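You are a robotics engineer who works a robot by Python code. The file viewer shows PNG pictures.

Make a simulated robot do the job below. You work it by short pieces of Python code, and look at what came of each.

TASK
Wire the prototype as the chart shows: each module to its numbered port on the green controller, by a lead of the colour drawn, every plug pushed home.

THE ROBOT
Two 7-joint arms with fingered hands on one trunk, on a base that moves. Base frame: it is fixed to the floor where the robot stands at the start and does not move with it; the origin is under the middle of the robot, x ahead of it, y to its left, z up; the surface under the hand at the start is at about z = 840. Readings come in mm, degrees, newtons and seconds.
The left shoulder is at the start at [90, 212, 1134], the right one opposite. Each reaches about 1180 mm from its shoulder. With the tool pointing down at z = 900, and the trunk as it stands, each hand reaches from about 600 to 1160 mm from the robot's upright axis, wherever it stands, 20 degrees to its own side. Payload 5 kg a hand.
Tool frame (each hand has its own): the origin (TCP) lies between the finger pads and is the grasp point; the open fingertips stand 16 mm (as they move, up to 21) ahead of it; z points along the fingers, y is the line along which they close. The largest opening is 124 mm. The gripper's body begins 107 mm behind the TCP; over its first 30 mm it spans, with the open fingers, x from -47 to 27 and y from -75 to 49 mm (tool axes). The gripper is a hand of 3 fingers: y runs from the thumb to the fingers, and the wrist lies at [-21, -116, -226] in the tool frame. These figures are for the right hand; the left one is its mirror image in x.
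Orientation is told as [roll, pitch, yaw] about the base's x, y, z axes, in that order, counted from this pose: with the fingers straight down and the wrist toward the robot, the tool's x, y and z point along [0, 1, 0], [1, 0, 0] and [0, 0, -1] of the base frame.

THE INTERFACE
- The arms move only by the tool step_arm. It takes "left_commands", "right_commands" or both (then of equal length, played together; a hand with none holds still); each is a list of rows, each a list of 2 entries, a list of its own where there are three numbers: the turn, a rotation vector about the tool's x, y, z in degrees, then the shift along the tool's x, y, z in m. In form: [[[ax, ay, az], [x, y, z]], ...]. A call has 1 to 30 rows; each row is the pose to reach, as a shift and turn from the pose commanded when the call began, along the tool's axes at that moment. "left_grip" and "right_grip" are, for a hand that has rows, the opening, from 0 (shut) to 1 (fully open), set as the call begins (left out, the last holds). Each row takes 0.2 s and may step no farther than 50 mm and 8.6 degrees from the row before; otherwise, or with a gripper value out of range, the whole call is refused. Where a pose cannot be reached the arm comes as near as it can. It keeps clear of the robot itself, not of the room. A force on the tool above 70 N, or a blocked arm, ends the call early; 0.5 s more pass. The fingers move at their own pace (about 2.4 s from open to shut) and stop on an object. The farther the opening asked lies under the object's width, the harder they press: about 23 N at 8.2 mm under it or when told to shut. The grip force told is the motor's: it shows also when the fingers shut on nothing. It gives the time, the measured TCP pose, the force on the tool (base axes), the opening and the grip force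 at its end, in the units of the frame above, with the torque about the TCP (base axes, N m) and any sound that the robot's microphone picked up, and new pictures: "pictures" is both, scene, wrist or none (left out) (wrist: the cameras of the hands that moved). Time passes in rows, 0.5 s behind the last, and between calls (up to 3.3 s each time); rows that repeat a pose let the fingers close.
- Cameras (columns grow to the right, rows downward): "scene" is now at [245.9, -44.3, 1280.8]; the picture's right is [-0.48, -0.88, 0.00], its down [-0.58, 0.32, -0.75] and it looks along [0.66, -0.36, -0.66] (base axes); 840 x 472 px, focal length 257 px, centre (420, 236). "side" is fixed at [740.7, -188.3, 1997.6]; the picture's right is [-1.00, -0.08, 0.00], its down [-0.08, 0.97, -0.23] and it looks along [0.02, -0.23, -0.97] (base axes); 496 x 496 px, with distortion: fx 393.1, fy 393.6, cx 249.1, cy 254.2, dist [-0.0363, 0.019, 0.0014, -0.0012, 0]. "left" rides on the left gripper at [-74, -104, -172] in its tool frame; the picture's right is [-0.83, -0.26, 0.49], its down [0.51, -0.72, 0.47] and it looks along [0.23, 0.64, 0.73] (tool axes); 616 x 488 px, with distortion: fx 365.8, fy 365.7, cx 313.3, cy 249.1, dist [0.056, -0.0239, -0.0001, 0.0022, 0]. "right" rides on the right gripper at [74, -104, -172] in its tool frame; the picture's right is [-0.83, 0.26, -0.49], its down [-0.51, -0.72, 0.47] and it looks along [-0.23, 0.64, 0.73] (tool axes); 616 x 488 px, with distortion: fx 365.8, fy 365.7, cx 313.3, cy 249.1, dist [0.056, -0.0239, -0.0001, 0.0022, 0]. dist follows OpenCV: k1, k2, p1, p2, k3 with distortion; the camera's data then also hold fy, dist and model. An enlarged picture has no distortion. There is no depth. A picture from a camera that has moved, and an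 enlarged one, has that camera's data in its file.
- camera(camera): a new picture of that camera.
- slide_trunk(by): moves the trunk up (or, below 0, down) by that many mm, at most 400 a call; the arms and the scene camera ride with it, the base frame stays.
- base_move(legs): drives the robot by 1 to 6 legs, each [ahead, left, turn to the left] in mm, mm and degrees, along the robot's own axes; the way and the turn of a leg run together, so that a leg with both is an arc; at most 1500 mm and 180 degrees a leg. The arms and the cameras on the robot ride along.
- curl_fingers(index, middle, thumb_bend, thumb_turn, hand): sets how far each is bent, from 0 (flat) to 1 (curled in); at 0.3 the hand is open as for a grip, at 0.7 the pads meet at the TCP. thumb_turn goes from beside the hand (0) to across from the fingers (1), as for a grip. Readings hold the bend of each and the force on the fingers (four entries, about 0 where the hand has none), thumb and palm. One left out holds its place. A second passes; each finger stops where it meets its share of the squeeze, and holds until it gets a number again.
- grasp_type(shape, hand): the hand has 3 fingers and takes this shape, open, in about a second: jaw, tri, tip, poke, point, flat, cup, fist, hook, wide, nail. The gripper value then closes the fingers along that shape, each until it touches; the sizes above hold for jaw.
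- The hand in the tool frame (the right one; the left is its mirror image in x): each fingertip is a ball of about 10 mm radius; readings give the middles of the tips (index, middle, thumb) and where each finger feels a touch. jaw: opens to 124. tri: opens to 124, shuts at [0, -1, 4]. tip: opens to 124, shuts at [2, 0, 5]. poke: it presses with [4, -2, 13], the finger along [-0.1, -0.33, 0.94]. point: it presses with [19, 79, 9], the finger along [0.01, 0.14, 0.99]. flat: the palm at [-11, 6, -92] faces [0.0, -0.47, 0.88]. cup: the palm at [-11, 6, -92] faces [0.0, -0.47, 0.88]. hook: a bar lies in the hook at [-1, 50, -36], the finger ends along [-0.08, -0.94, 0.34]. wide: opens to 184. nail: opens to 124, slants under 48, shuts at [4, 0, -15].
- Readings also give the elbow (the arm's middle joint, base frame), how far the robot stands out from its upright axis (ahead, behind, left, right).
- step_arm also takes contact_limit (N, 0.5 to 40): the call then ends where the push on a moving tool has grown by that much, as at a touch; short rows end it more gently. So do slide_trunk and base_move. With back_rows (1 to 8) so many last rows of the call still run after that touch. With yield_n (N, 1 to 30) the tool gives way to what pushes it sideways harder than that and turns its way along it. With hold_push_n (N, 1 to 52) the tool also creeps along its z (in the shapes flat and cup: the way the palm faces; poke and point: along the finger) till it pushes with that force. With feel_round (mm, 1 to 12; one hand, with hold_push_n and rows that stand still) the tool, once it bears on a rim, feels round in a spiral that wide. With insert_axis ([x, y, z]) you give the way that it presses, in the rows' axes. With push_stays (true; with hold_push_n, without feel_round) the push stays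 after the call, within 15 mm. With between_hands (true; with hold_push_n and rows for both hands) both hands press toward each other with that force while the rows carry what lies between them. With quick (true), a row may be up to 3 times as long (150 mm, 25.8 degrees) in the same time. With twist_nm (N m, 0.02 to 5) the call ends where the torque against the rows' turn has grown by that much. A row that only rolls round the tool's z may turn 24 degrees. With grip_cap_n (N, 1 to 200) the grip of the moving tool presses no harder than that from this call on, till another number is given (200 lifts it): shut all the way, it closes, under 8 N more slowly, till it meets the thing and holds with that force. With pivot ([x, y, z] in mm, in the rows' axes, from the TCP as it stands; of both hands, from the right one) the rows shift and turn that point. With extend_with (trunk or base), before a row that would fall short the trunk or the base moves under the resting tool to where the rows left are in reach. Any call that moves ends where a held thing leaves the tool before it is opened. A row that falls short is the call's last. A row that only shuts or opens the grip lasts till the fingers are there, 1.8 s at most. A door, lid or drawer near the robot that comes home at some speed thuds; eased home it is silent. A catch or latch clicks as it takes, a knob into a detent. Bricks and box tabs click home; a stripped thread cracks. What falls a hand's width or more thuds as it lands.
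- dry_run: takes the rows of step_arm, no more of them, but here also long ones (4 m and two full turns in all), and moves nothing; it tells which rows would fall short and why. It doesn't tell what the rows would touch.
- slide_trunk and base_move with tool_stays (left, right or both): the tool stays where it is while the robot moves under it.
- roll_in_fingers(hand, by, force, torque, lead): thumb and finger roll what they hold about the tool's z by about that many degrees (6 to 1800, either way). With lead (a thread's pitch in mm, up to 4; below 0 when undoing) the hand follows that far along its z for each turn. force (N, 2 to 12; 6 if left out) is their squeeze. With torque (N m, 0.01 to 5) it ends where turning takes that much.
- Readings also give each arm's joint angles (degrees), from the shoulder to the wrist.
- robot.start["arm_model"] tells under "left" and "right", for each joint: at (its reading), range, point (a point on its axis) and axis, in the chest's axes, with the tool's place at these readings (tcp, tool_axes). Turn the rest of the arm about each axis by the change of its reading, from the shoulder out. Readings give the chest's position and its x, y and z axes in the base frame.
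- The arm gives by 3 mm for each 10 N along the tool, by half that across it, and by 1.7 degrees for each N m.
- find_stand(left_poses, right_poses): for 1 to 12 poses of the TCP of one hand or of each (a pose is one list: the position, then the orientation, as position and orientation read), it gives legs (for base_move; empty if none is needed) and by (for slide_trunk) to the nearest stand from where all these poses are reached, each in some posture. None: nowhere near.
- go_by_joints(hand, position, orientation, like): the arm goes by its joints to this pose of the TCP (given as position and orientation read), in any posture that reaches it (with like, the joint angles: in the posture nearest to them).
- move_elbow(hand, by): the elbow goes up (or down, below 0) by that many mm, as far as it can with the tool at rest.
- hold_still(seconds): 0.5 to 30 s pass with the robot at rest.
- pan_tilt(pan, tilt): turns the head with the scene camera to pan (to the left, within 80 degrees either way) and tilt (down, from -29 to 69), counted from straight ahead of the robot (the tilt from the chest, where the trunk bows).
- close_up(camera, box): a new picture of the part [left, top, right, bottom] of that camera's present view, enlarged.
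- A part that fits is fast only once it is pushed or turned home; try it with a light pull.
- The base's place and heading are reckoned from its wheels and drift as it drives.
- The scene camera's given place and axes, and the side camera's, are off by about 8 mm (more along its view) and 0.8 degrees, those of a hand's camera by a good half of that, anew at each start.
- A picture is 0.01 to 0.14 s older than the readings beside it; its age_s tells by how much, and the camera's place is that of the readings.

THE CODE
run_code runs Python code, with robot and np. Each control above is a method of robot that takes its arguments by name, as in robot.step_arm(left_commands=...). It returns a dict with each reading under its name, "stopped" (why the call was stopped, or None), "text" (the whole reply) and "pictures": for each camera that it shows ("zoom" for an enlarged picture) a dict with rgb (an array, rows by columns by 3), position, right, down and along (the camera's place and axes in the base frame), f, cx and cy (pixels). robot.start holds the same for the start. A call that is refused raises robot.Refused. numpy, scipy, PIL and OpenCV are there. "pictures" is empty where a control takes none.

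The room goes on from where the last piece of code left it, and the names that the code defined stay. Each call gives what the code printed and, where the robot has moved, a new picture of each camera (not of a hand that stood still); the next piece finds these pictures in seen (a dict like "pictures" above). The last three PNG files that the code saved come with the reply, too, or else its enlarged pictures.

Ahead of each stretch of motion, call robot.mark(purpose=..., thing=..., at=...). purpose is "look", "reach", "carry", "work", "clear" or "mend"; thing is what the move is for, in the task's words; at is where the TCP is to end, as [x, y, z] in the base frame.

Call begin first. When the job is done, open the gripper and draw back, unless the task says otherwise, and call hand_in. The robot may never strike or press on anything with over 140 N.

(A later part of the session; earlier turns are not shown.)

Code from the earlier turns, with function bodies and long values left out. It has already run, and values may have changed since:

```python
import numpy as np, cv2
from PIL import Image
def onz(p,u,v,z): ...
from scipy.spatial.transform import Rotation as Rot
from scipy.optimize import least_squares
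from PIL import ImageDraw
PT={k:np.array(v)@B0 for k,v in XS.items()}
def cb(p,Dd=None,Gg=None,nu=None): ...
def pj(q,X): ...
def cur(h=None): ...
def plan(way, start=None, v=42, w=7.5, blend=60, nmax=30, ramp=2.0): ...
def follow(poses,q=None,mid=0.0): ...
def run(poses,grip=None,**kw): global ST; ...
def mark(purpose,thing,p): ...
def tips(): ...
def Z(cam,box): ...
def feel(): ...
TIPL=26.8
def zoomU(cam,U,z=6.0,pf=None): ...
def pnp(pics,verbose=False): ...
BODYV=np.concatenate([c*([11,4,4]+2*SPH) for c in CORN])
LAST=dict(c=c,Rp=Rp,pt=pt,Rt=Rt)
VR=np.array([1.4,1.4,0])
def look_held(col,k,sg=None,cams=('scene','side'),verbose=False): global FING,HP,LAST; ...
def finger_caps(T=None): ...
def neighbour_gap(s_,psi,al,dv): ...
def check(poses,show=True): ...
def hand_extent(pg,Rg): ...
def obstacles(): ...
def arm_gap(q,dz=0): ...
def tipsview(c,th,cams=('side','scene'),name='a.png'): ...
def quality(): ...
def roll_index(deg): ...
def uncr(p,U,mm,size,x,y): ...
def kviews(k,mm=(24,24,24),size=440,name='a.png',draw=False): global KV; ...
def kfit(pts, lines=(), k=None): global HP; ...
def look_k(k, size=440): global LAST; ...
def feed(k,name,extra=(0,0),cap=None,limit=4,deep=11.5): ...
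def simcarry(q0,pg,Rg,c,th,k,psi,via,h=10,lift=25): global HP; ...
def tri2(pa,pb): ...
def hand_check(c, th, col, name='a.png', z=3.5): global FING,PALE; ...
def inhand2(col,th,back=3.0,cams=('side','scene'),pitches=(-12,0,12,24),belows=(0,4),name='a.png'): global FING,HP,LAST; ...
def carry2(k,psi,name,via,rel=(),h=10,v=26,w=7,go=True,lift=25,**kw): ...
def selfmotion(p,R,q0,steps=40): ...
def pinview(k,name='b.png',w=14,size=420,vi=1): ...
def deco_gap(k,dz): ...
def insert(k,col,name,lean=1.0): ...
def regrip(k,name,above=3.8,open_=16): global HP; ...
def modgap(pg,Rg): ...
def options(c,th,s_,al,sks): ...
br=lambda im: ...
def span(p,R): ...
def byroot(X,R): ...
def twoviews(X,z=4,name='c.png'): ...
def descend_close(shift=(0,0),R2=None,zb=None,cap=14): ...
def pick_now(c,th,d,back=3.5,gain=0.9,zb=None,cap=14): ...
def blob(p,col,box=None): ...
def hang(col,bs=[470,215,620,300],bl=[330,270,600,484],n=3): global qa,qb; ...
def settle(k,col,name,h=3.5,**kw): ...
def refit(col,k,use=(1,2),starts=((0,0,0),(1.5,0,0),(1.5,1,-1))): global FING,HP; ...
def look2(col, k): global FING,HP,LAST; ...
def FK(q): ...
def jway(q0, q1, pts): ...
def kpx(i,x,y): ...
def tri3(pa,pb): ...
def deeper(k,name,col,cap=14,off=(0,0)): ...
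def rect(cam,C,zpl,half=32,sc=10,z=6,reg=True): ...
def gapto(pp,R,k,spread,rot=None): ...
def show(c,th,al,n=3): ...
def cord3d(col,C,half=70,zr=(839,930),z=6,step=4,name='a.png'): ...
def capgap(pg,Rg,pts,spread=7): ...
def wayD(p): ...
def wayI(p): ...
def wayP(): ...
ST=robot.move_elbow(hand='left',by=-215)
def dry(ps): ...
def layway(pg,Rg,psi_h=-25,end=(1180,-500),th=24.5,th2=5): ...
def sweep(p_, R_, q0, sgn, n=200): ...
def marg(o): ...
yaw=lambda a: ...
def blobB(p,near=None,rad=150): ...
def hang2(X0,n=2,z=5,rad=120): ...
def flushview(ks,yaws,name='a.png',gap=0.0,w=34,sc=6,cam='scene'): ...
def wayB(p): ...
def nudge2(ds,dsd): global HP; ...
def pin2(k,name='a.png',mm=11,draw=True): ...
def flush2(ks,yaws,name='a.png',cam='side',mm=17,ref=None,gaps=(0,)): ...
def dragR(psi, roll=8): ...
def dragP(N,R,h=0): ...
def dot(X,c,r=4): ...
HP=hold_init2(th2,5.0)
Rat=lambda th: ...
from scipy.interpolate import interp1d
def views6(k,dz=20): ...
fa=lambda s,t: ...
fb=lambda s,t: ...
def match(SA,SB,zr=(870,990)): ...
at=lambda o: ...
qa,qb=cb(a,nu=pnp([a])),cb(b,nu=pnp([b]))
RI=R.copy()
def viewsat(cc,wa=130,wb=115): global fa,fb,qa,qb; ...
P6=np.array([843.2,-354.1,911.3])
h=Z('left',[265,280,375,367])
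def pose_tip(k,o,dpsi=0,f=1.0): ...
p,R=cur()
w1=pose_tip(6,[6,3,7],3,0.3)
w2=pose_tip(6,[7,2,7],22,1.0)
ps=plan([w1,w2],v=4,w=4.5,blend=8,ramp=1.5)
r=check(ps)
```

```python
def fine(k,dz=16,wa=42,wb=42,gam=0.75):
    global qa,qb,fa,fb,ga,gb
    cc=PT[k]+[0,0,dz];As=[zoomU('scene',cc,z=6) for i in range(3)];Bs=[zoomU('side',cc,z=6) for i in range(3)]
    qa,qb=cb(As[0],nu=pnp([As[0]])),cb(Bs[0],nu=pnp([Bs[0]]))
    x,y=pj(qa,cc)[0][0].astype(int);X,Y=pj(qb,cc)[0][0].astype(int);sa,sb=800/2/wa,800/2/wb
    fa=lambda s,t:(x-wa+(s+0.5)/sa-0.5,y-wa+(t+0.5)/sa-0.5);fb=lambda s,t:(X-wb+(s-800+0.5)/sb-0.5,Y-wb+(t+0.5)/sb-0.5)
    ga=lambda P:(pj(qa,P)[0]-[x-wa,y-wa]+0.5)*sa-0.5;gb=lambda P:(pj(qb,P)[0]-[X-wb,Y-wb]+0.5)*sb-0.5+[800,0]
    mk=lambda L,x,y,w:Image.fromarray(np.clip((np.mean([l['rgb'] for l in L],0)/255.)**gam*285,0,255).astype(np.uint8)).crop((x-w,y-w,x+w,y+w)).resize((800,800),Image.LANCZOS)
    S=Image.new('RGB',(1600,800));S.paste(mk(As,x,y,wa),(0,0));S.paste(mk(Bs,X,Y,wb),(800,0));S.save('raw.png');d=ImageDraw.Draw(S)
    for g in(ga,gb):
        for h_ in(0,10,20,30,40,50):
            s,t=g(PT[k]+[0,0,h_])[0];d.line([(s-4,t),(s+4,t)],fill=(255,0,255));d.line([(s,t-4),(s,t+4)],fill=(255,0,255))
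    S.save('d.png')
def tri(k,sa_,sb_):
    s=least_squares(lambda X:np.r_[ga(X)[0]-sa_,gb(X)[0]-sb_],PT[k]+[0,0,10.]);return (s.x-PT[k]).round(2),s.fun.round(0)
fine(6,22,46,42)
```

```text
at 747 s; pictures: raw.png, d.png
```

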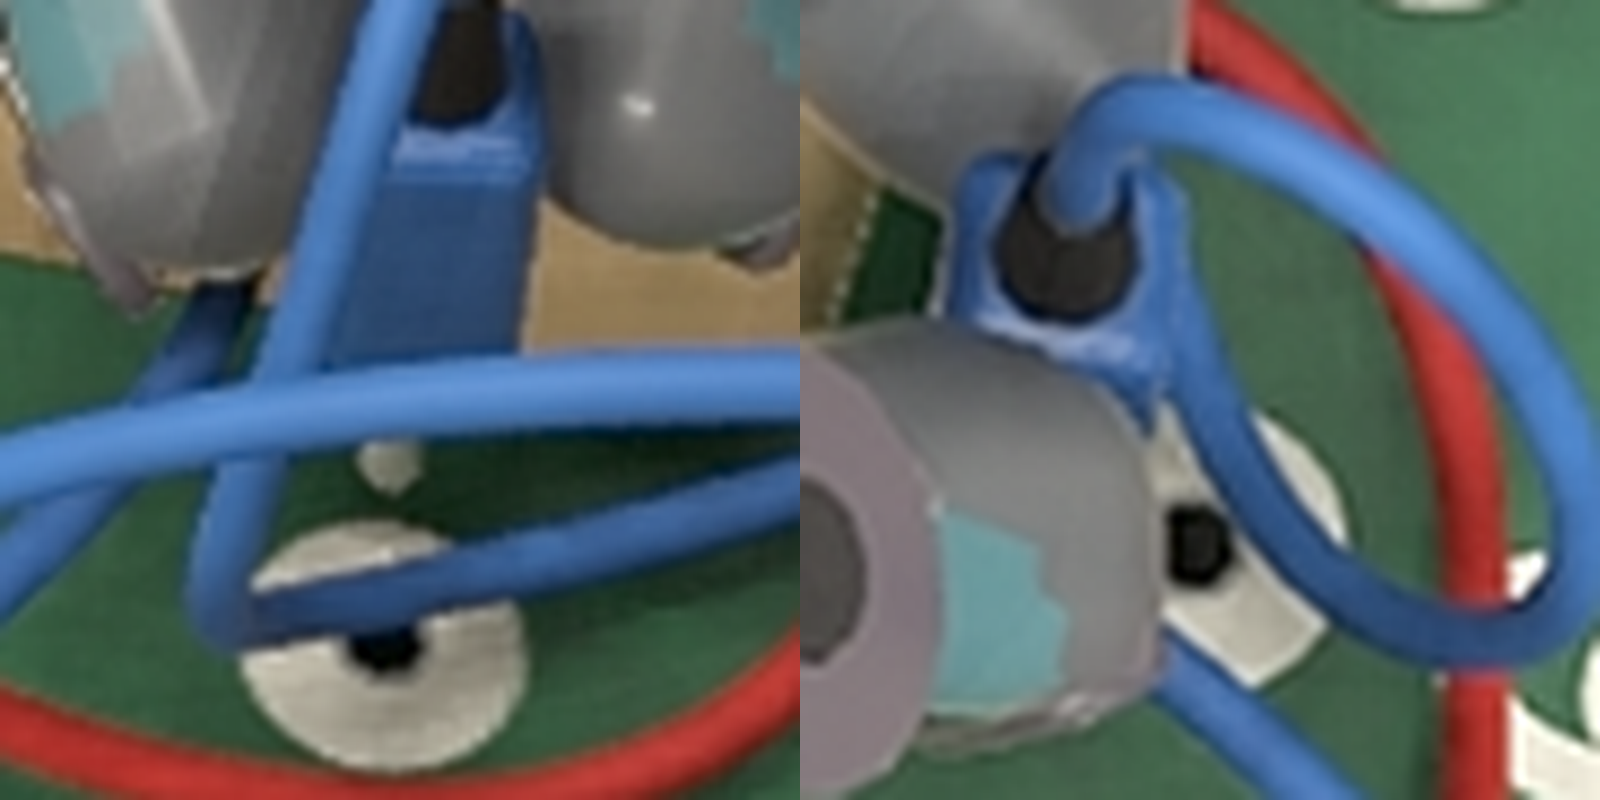

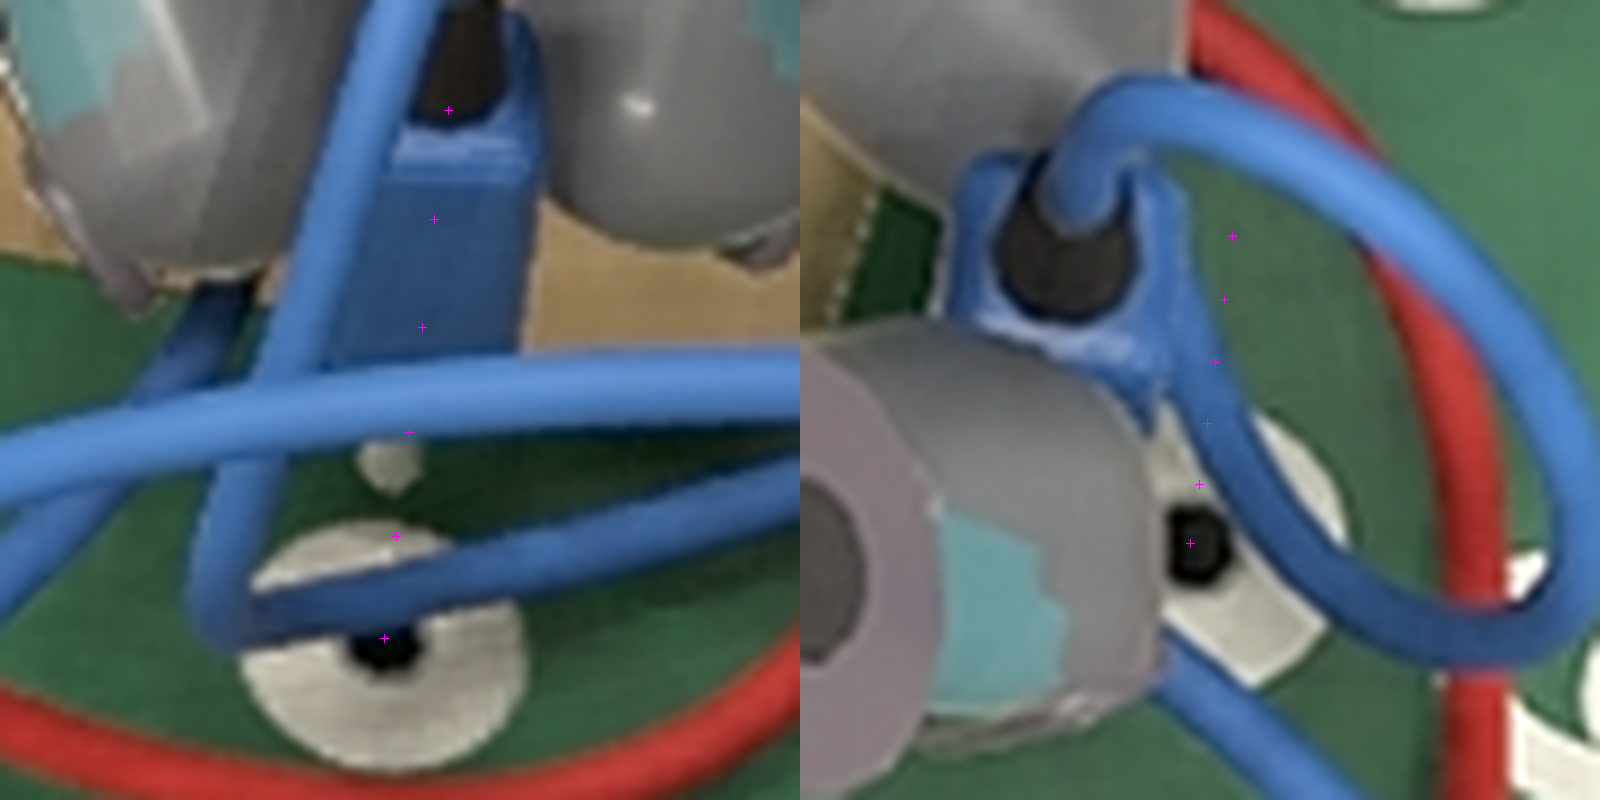

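```python
def manual(k,topa,topb,tipa,tipb=None):
    T,res=tri(k,np.array(topa,float),np.array(topb,float));T=T+PT[k]
    f=lambda X:np.r_[ga(X)[0]-tipa,(np.linalg.norm(X-T)-38.2)*40,(gb(X)[0]-tipb) if tipb is not None else []]
    X=least_squares(f,T-[0,0,38.2]).x;a=(X-T)/np.linalg.norm(X-T)
    c=T+13*a;Rp=LAST['Rp'];Rp=Rot.from_rotvec(np.cross(Rp[:,0],a)).as_matrix()@Rp
    print('top',(T-PT[k]).round(1),res,'tip',(c+TIPL*a-PT[k]).round(2),'tilt',np.degrees(a[:2]).round(1));return c,Rp
c,Rp=manual(6,(446,76),(1066,254),(390,463))
p,R=cur();T=tips();print('rel pinch by reading',(Rp.T@(c-(p+VR+R@((T[0]+T[2])/2)))).round(1))
own=[(400,0),(345,180),(285,370),(230,540),(218,615),(260,622),(330,605),(430,582),(560,548),(680,515),(795,480)]
def match2(SA,SB,k=6,zr=(872,950)):
    A_=np.array(SA,float);A_=interp1d(np.arange(len(A_)),A_,axis=0)(np.linspace(0,len(A_)-1,600))
    for t in SB:
        s,w=fb(*t);zs=np.arange(*zr,0.25);P=np.array([onz(qb,s,w,h_) for h_ in zs]);dd=np.linalg.norm(ga(P)[:,None]-A_[None],axis=2).min(1)
        pk=[i for i in range(1,len(zs)-1) if dd[i]<=dd[i-1] and dd[i]<=dd[i+1] and dd[i]<12]
        print(t,[(P[i]-PT[k]).round(1).tolist() for i in pk])
match2(own,[(1570,560),(1500,638),(1400,625),(1320,570),(1260,500),(1215,420),(1185,340)])
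```

```text
top [ 8.2  0.9 41.8] [-1.  0. -0. -1.] tip [9.2  1.46 1.97] tilt [1.4 0.8]
rel pinch by reading [8.7 1.6 2.4]
(1570, 560) [[-20.4, 4.2, 30.4], [-20.8, 7.2, 39.9]]
(1500, 638) [[-18.1, 7.8, 25.9], [-18.2, 8.0, 26.4]]
(1400, 625) [[-12.7, 6.3, 17.9], [-13.0, 8.3, 24.1]]
(1320, 570) [[-7.6, 3.3, 12.9], [-8.4, 7.7, 26.6]]
(1260, 500) [[-3.2, -0.3, 9.6], [-4.6, 6.7, 31.4]]
(1215, 420) [[0.5, -4.4, 7.4], [-1.5, 5.7, 38.4]]
(1185, 340) [[3.4, -8.2, 6.6], [0.8, 4.6, 45.9]]
at 747 s; pictures: none, as the robot has not moved
```

```python
LAST['c'],LAST['Rp']=c,Rp;LAST['pt']=p+VR;HP=(R.T@(c-p-VR),R.T@Rp)
def ngap(pp,RR):
    out=[]
    for k in(5,7):
        ax=PT[k]+np.array([[0,0,z] for z in np.arange(0,38,2.)]);rr=np.where(ax[:,2]-PT[k][2]<=26,7.0,3.5);best=99
        for a_,b_,r_ in finger_caps():
            P=pp+VR+(a_+np.linspace(0,1,8)[:,None]*(b_-a_))@RR.T;best=min(best,(np.linalg.norm(P[:,None]-ax[None],axis=2)-r_-rr[None]).min())
        out.append(round(float(best),1))
    return out
for dp in(8,0,-8,-16,-22):print(dp,[(h_,ngap(*pose_tip(6,[0,0,h_],dp))) for h_ in(3,-5,-9,-13.8)])
```

```text
8 [(3, [2.0, 17.5]), (-5, [-3.9, 15.2]), (-9, [-5.6, 14.8]), (-13.8, [-6.6, 14.7])]
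0 [(3, [4.9, 16.2]), (-5, [0.2, 13.8]), (-9, [-1.3, 13.4]), (-13.8, [-2.8, 13.3])]
-8 [(3, [8.5, 15.2]), (-5, [4.5, 12.7]), (-9, [2.8, 12.2]), (-13.8, [1.1, 12.0])]
-16 [(3, [10.9, 14.4]), (-5, [8.3, 11.6]), (-9, [6.6, 10.7]), (-13.8, [4.9, 10.2])]
-22 [(3, [12.0, 13.5]), (-5, [9.7, 10.6]), (-9, [8.4, 9.4]), (-13.8, [7.3, 8.6])]
at 747 s; pictures: none, as the robot has not moved
```

```python
w1=pose_tip(6,[7.5,1.2,5],1,0.3);w2=pose_tip(6,[-0.5,-0.2,4.5],3,1.0)
ps=plan([w1,w2],v=3,w=3,blend=4,ramp=1.3);mark('carry','blue plug for port 6',w2[0]);run(ps,contact_limit=3);feel()
print('off target',(cur()[0]-w2[0]).round(1));fine(6,22,46,42)
```

```text
t 747.9 stop:  | tcp [ 842.1 -350.2  919.5] F [-0.3  0.   0.1] w 0.5 gf 3.6 | q [63, 68, -80, 95, -42, 51, 153] elbow [ 694.  129. 1240.]
tips [[-4.1, 9.7, 6.2], [10.9, -4.2, -67.9], [2.1, -15.2, 5.0]] z [np.float64(918.0), np.float64(915.8)] forces [6.2, 0.1, 0.1, 0.0, 6.3, 0.0] touch [[-2.5, 3.0, 5.5], None, [0.6, -8.7, 4.7]]
off target [ 0.1  1.  -0. ]
at 748 s; pictures: scene, left, side, raw.png, d.png
```

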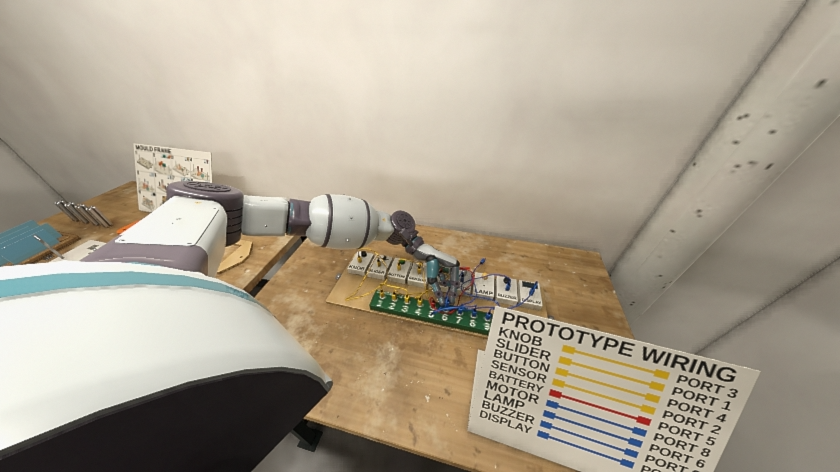

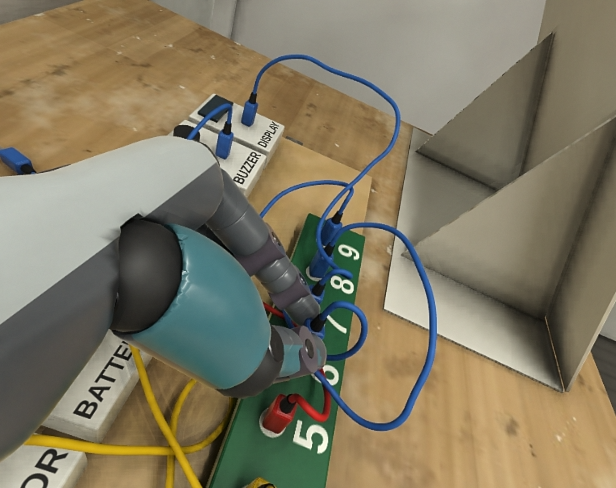

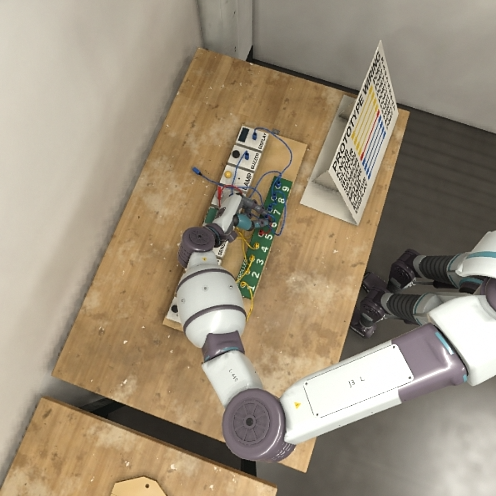

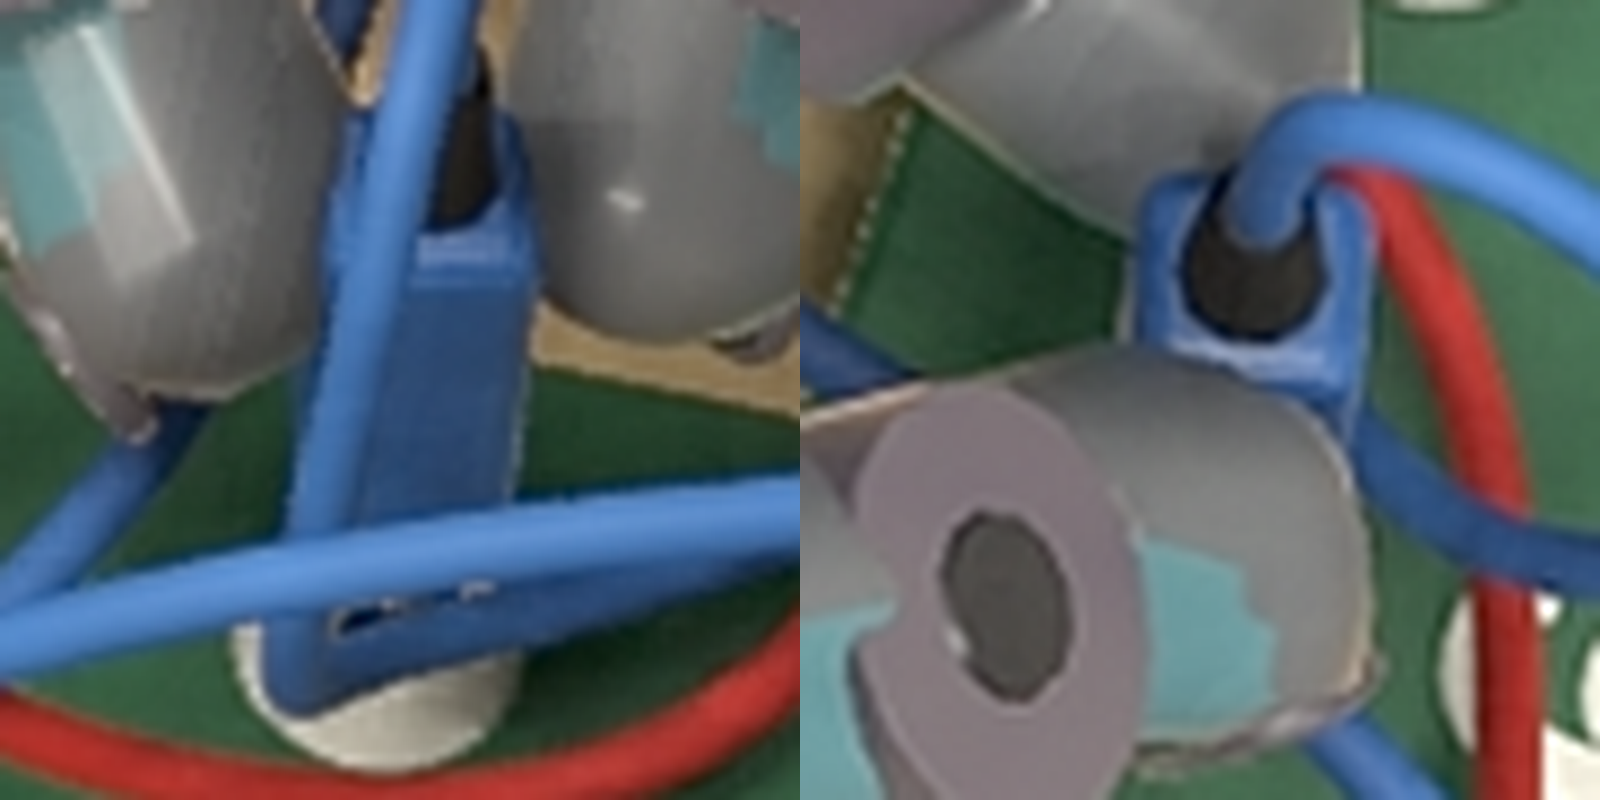

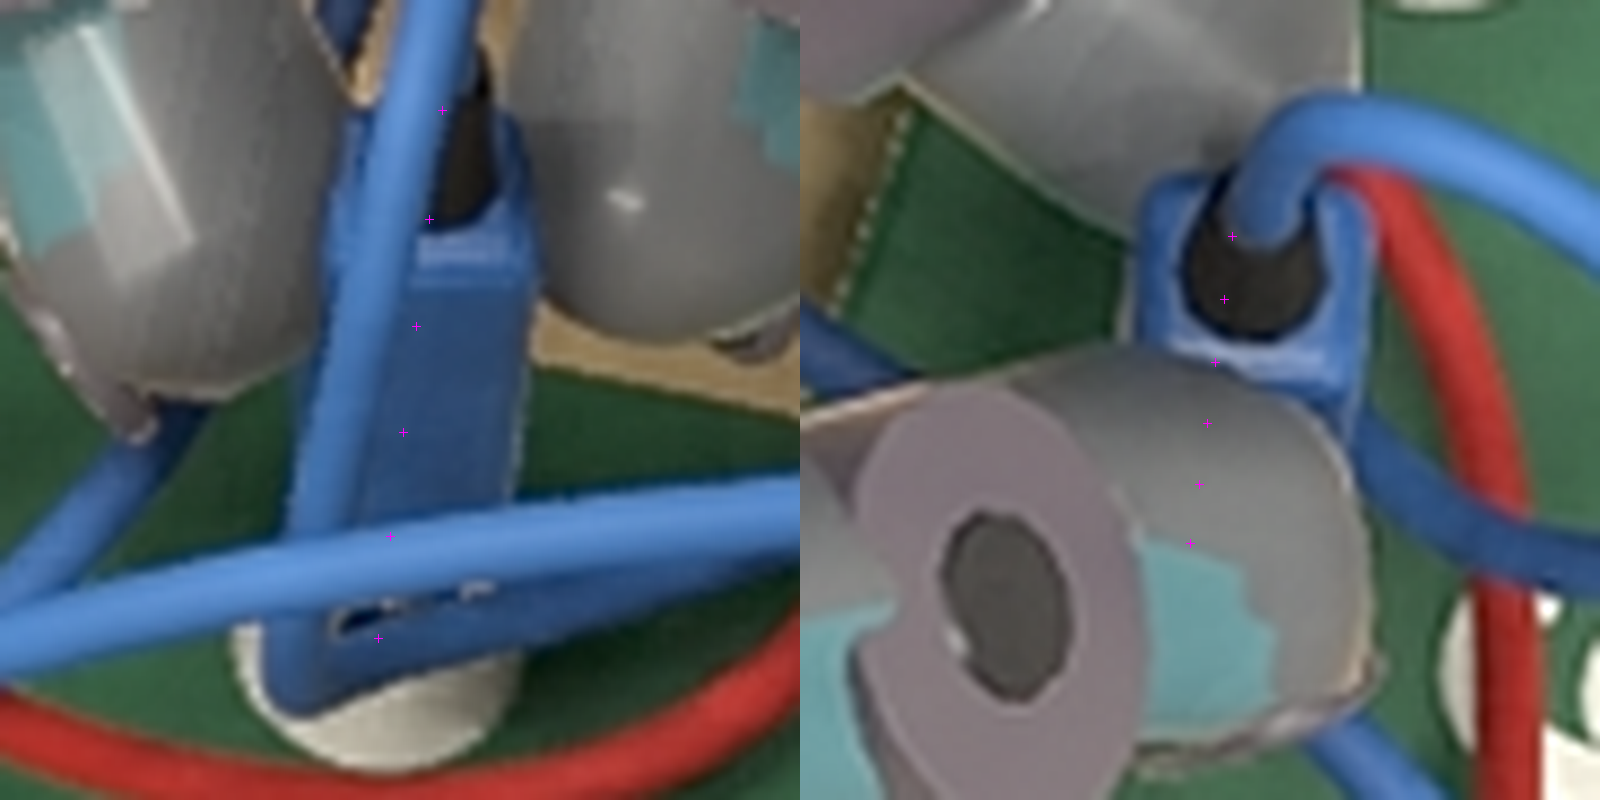

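```python
c,Rp=manual(6,(436,179),(1254,270),(397,579))
p,R=cur();c_=p+VR+R@HP[0];print('by reading tip',(c_+TIPL*R@HP[1][:,0]-PT[6]).round(2),np.degrees((R@HP[1][:,0])[:2]).round(1))
own=[(440,0),(390,200),(340,420),(305,600),(297,680),(340,668),(420,640),(520,612),(640,578),(740,545)]
match2(own,[(1590,565),(1510,550),(1440,515),(1385,465),(1365,440)])
for t in((420,640),(520,612),(640,578)):print(t,[(onz(qa,*fa(*t),877+h_)-PT[6]).round(1).tolist() for h_ in(6,9,12,15)])
```

```text
top [-1.3 -0.2 45.5] [-0.  0. -0. -0.] tip [-0.85 -0.7   5.72] tilt [ 0.6 -0.8]
by reading tip [-0.42  0.77  4.47] [-0.1 -0. ]
(1590, 565) [[-21.2, 2.7, 26.1], [-21.3, 2.9, 26.6]]
(1510, 550) [[-16.9, 1.6, 20.9], [-17.1, 3.2, 25.9]]
(1440, 515) [[-12.7, -0.4, 16.6], [-13.2, 3.2, 27.6]]
(1385, 465) [[-9.0, -2.9, 13.9], [-10.0, 3.0, 31.9]]
(1365, 440) [[-7.5, -4.1, 12.9], [-8.8, 2.9, 34.4]]
(420, 640) [[-3.7, -2.5, 6.1], [-5.7, -2.6, 9.1], [-7.7, -2.8, 12.1], [-9.7, -2.9, 15.1]]
(520, 612) [[-0.5, -7.7, 6.1], [-2.5, -7.8, 9.1], [-4.6, -7.9, 12.1], [-6.6, -8.0, 15.1]]
(640, 578) [[3.4, -14.0, 6.1], [1.3, -14.0, 9.1], [-0.8, -14.1, 12.1], [-2.8, -14.2, 15.1]]
at 748 s; pictures: none, as the robot has not moved
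```

```python
LAST['c'],LAST['Rp']=c+[0.1,0.15,0],Rp;LAST['pt']=p+VR;HP=(R.T@(c-p-VR),R.T@Rp)
feed(6,'blue plug into port 6',limit=3,deep=7.5,cap=7);feel();fine(6,18,46,42)
```

```text
t 750.8 stop: stopped in row 11 (left hand): the force on the tool changed by as much as  | tcp [ 844.9 -351.3  909.1] F [0.8 0.9 1.4] w 0.1 gf 5.8 | q [63, 67, -80, 94, -42, 52, 153] elbow [ 696.  126. 1235.]
depth about 4.6
tips [[-4.1, 9.7, 6.2], [11.9, -3.2, -70.5], [2.1, -15.2, 5.0]] z [np.float64(907.4), np.float64(905.7)] forces [7.7, 0.0, 0.0, 0.0, 7.8, 0.0] touch [[-1.6, 3.0, 4.9], None, [0.2, -7.9, 5.3]]
at 751 s; pictures: scene, left, side, raw.png, d.png
```

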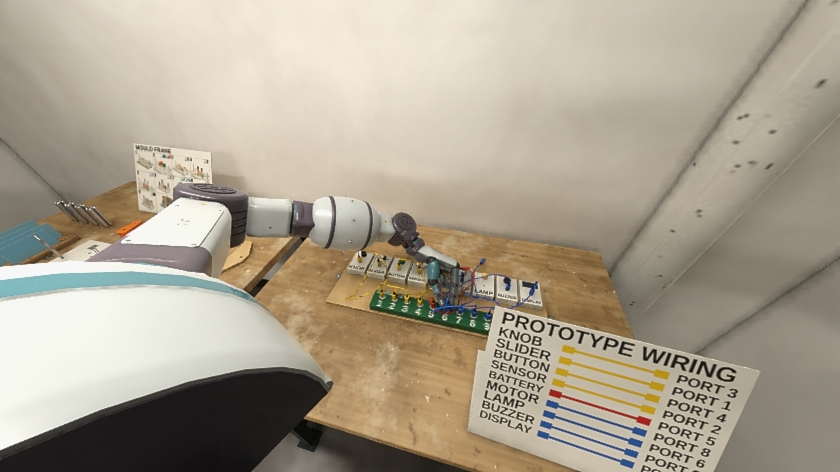

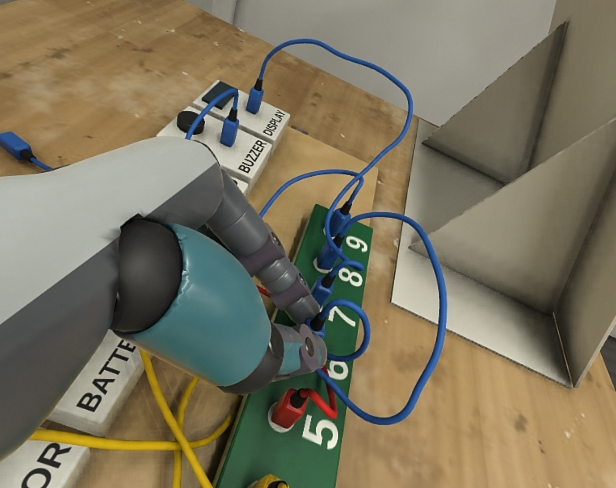

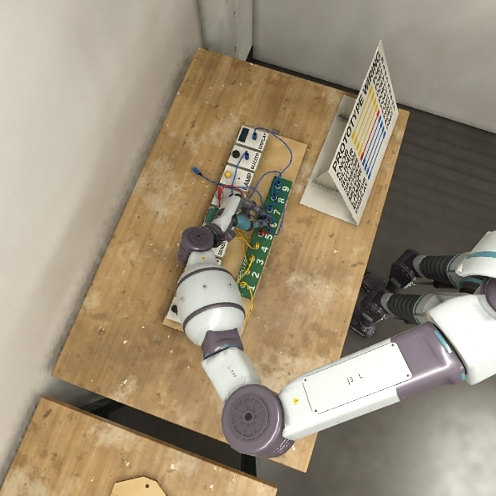

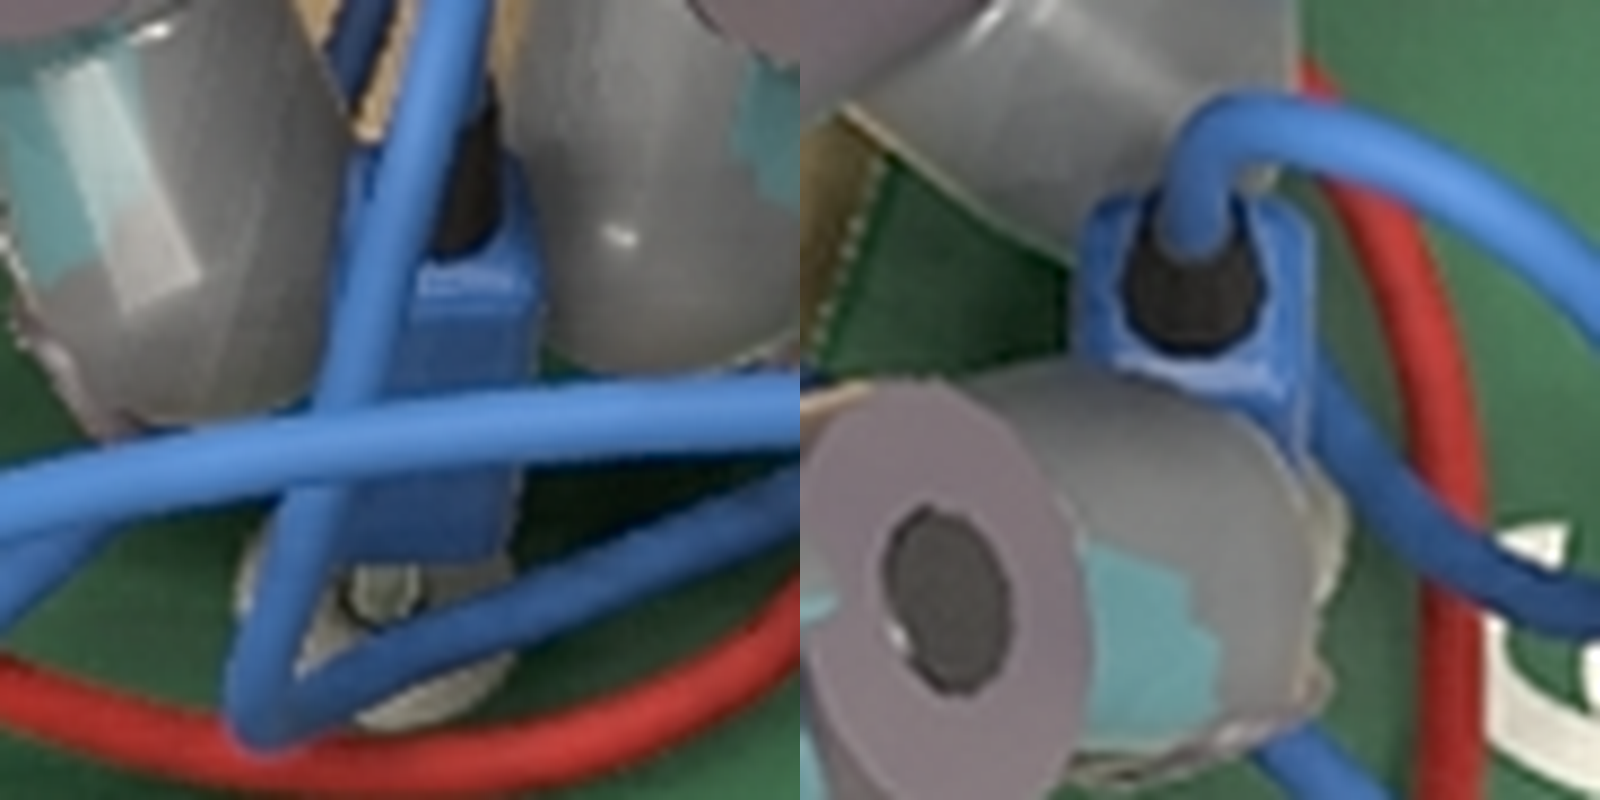

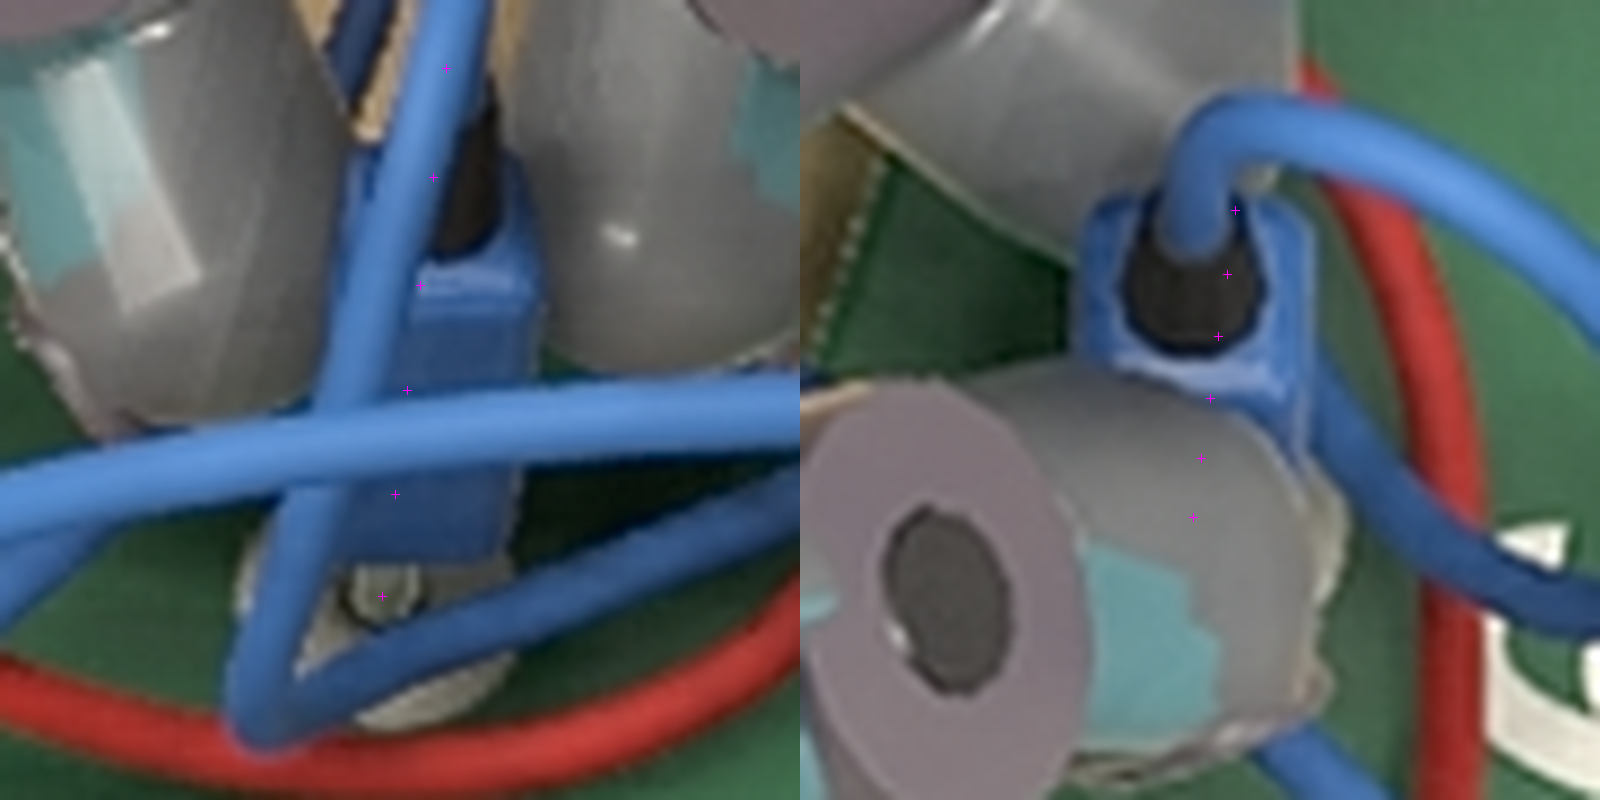

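```python
T_,res=tri(6,np.array([441,208.]),np.array([1194,285.]));print('top',T_,res,'depth',39.8-T_[2])
own=[(440,20),(380,260),(320,460),(262,700),(290,715),(380,678),(470,640),(600,578),(780,495)]
match2(own,[(1590,610),(1500,575),(1420,525),(1365,460),(1325,380)])
p,R=cur();T=tips();g=p+VR+R@((T[0]+T[2])/2);print('pinch',(g-PT[6]).round(1),'fingers',[(p+VR+R@t-PT[6]).round(1) for t in T[[0,2]]],'touch',[(p+VR+R@np.array(t)-PT[6]).round(1) for t in ST['left_touch'] if t is not None])
print(ngap(p,R),ngap(p-[0,0,9],R));print('tool z',R[:,2].round(2),'y',R[:,1].round(2))
h=Z('left',[265,280,375,367]);Image.fromarray(np.clip((h['rgb']/255.)**0.7*280,0,255).astype(np.uint8)).save('b.png')
```

```text
top [ 1.72 -0.53 35.04] [ 0. -0.  0.  0.] depth 4.759999999999998
(1590, 610) [[-22.1, 4.6, 20.6]]
(1500, 575) [[-16.8, 2.0, 13.4], [-17.1, 4.4, 20.9]]
(1420, 525) [[-11.8, -0.6, 9.1], [-12.5, 4.0, 23.4]]
(1365, 460) [[-7.8, -3.6, 7.1], [-9.1, 3.4, 28.9]]
(1325, 380) [[-4.4, -7.2, 6.6], [-6.2, 2.4, 36.1]]
pinch [ 4.3  2.  29.7] fingers [array([  7.7, -10.3,  30.6]), array([ 0.8, 14.4, 28.8])] touch [array([ 7. , -3.1, 30.1]), array([ 2.8,  7.1, 29.4])]
[0.5, 14.6] [-2.6, 14.3]
tool z [-0.71 -0.29 -0.64] y [ 0.45 -0.89 -0.09]
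at 751 s; pictures: b.png
```

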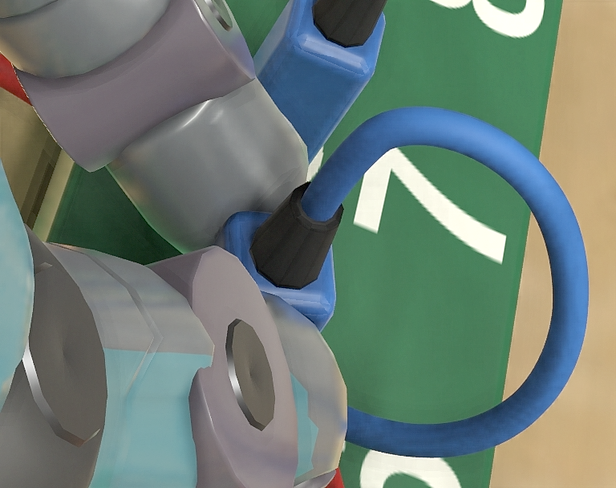

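```python
print(BODYV.min(0),BODYV.max(0),len(BODYV))
S=Image.open('raw.png').copy();d=ImageDraw.Draw(S)
yw=105;y_=np.array([np.cos(np.radians(yw)),np.sin(np.radians(yw)),0]);x_=np.array([0,0,-1.]);Rp_=np.stack([x_,y_,np.cross(x_,y_)],1)
hv=cv2.convexHull(BODYV[:,1:].astype(np.float32))[:,0];ring=np.c_[np.zeros(len(hv)),hv]@Rp_.T
for o,cl in(([1.72,-0.53,34],(0,255,0)),([0.2,0,6.6],(255,255,0))):
    for g_ in(ga,gb):
        P=g_(PT[6]+o+ring);d.line([tuple(t) for t in np.r_[P,P[:1]]],fill=cl,width=2)
S.save('d.png')
```

```text
[-13.  -6.  -6.] [13.  6.  6.] 128
at 751 s; pictures: d.png
```

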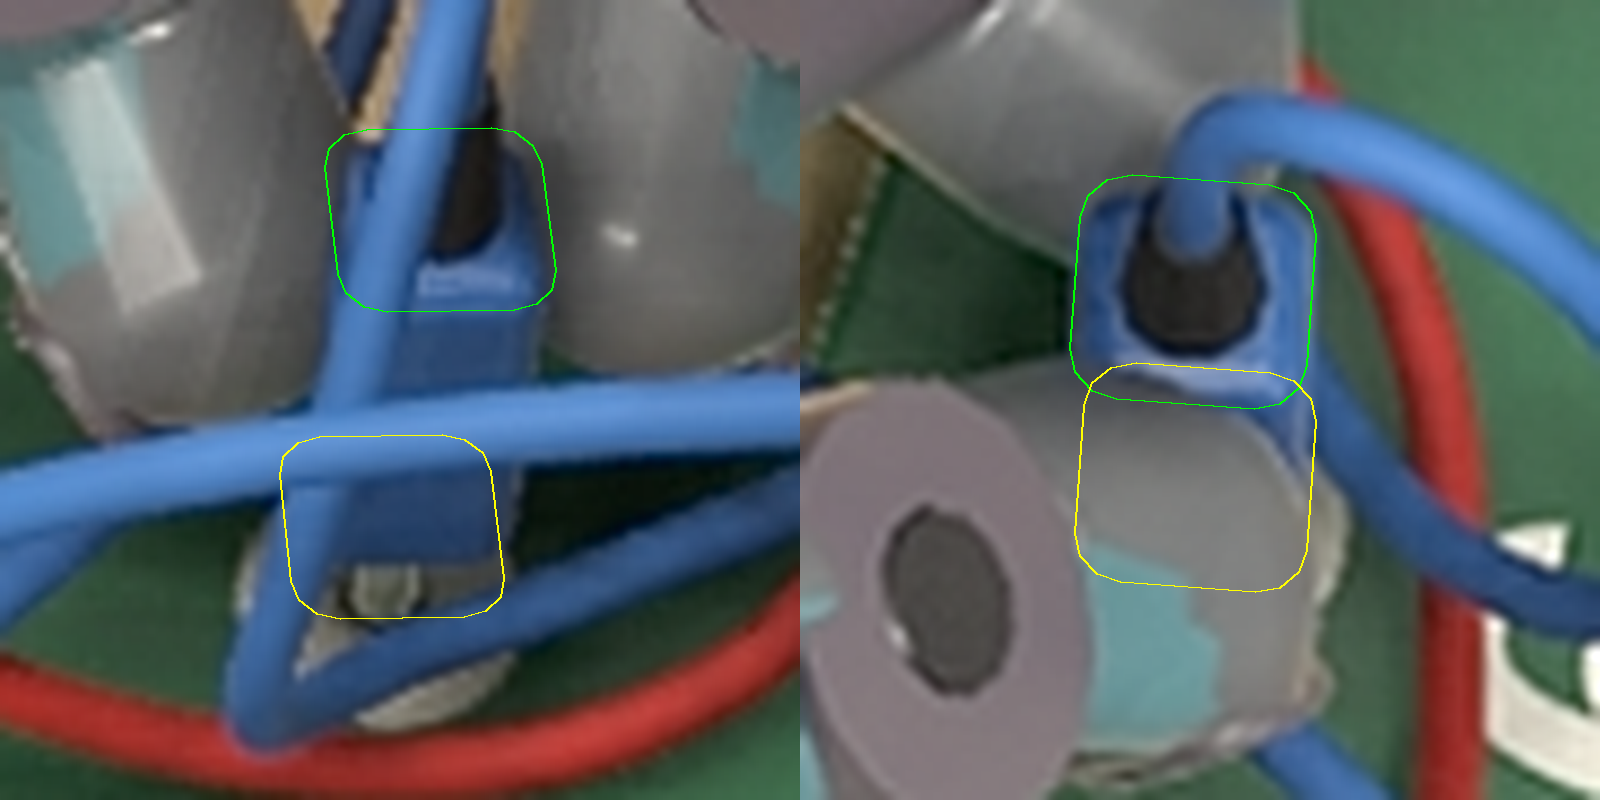

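```python
viewsat(PT[6]+[5,22,28],70,62)
h=Z('left',[240,320,380,431]);Image.fromarray(np.clip((h['rgb']/255.)**0.7*280,0,255).astype(np.uint8)).save('b.png')
```

```text
at 751 s; pictures: d.png, b.png
```

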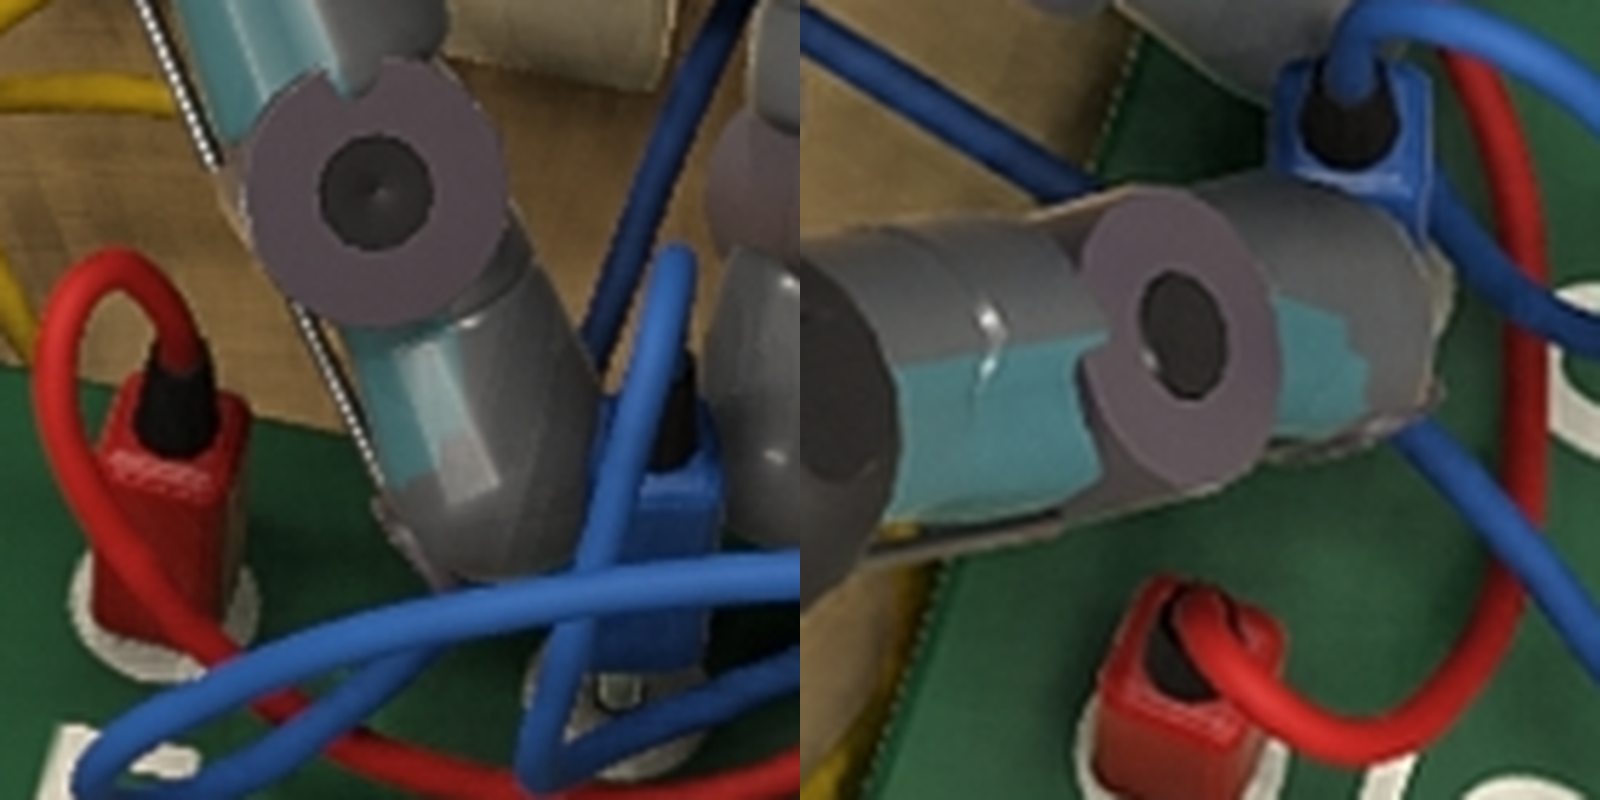

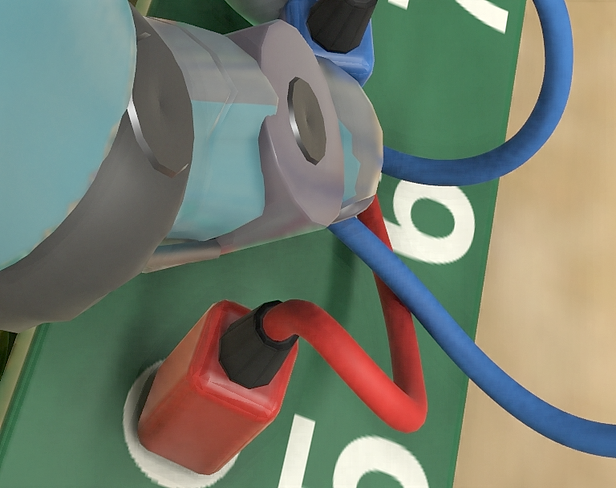

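```python
p,R=cur();piv=PT[6]+[0,0,-2.0]-VR;a_=-(np.array([1.72,-0.53,37.]));a_/=np.linalg.norm(a_);ax=np.cross(a_,[0,0,-1.])
ps=[]
for f in(0.3,0.7,1,1):
    dR=yaw(8*f)@Rot.from_rotvec(ax*f*0.9).as_matrix();ps.append((piv+dR@(p-piv)+[0,0,-0.6],dR@R))
print(dry(ps));mark('work','blue plug into port 6',ps[-1][0]-[0,0,9]);run(ps,contact_limit=6);feel();fine(6,18,46,42)
```

```text
every row is in reach
t 752.3 stop:  | tcp [ 842.2 -348.3  909.6] F [ 1.2 -0.1  1.4] w 0.1 gf 3.4 | q [60, 71, -80, 99, -42, 42, 154] elbow [ 676.  145. 1247.]
tips [[-3.5, 7.5, 6.3], [12.3, -4.2, -68.9], [2.0, -17.0, 4.8]] z [np.float64(907.6), np.float64(905.9)] forces [9.4, 0.0, 0.1, 0.2, 8.6, 0.1] touch [[-2.6, 0.6, 4.7], None, [0.1, -10.0, 4.6]]
at 752 s; pictures: scene, left, side, raw.png, d.png
```

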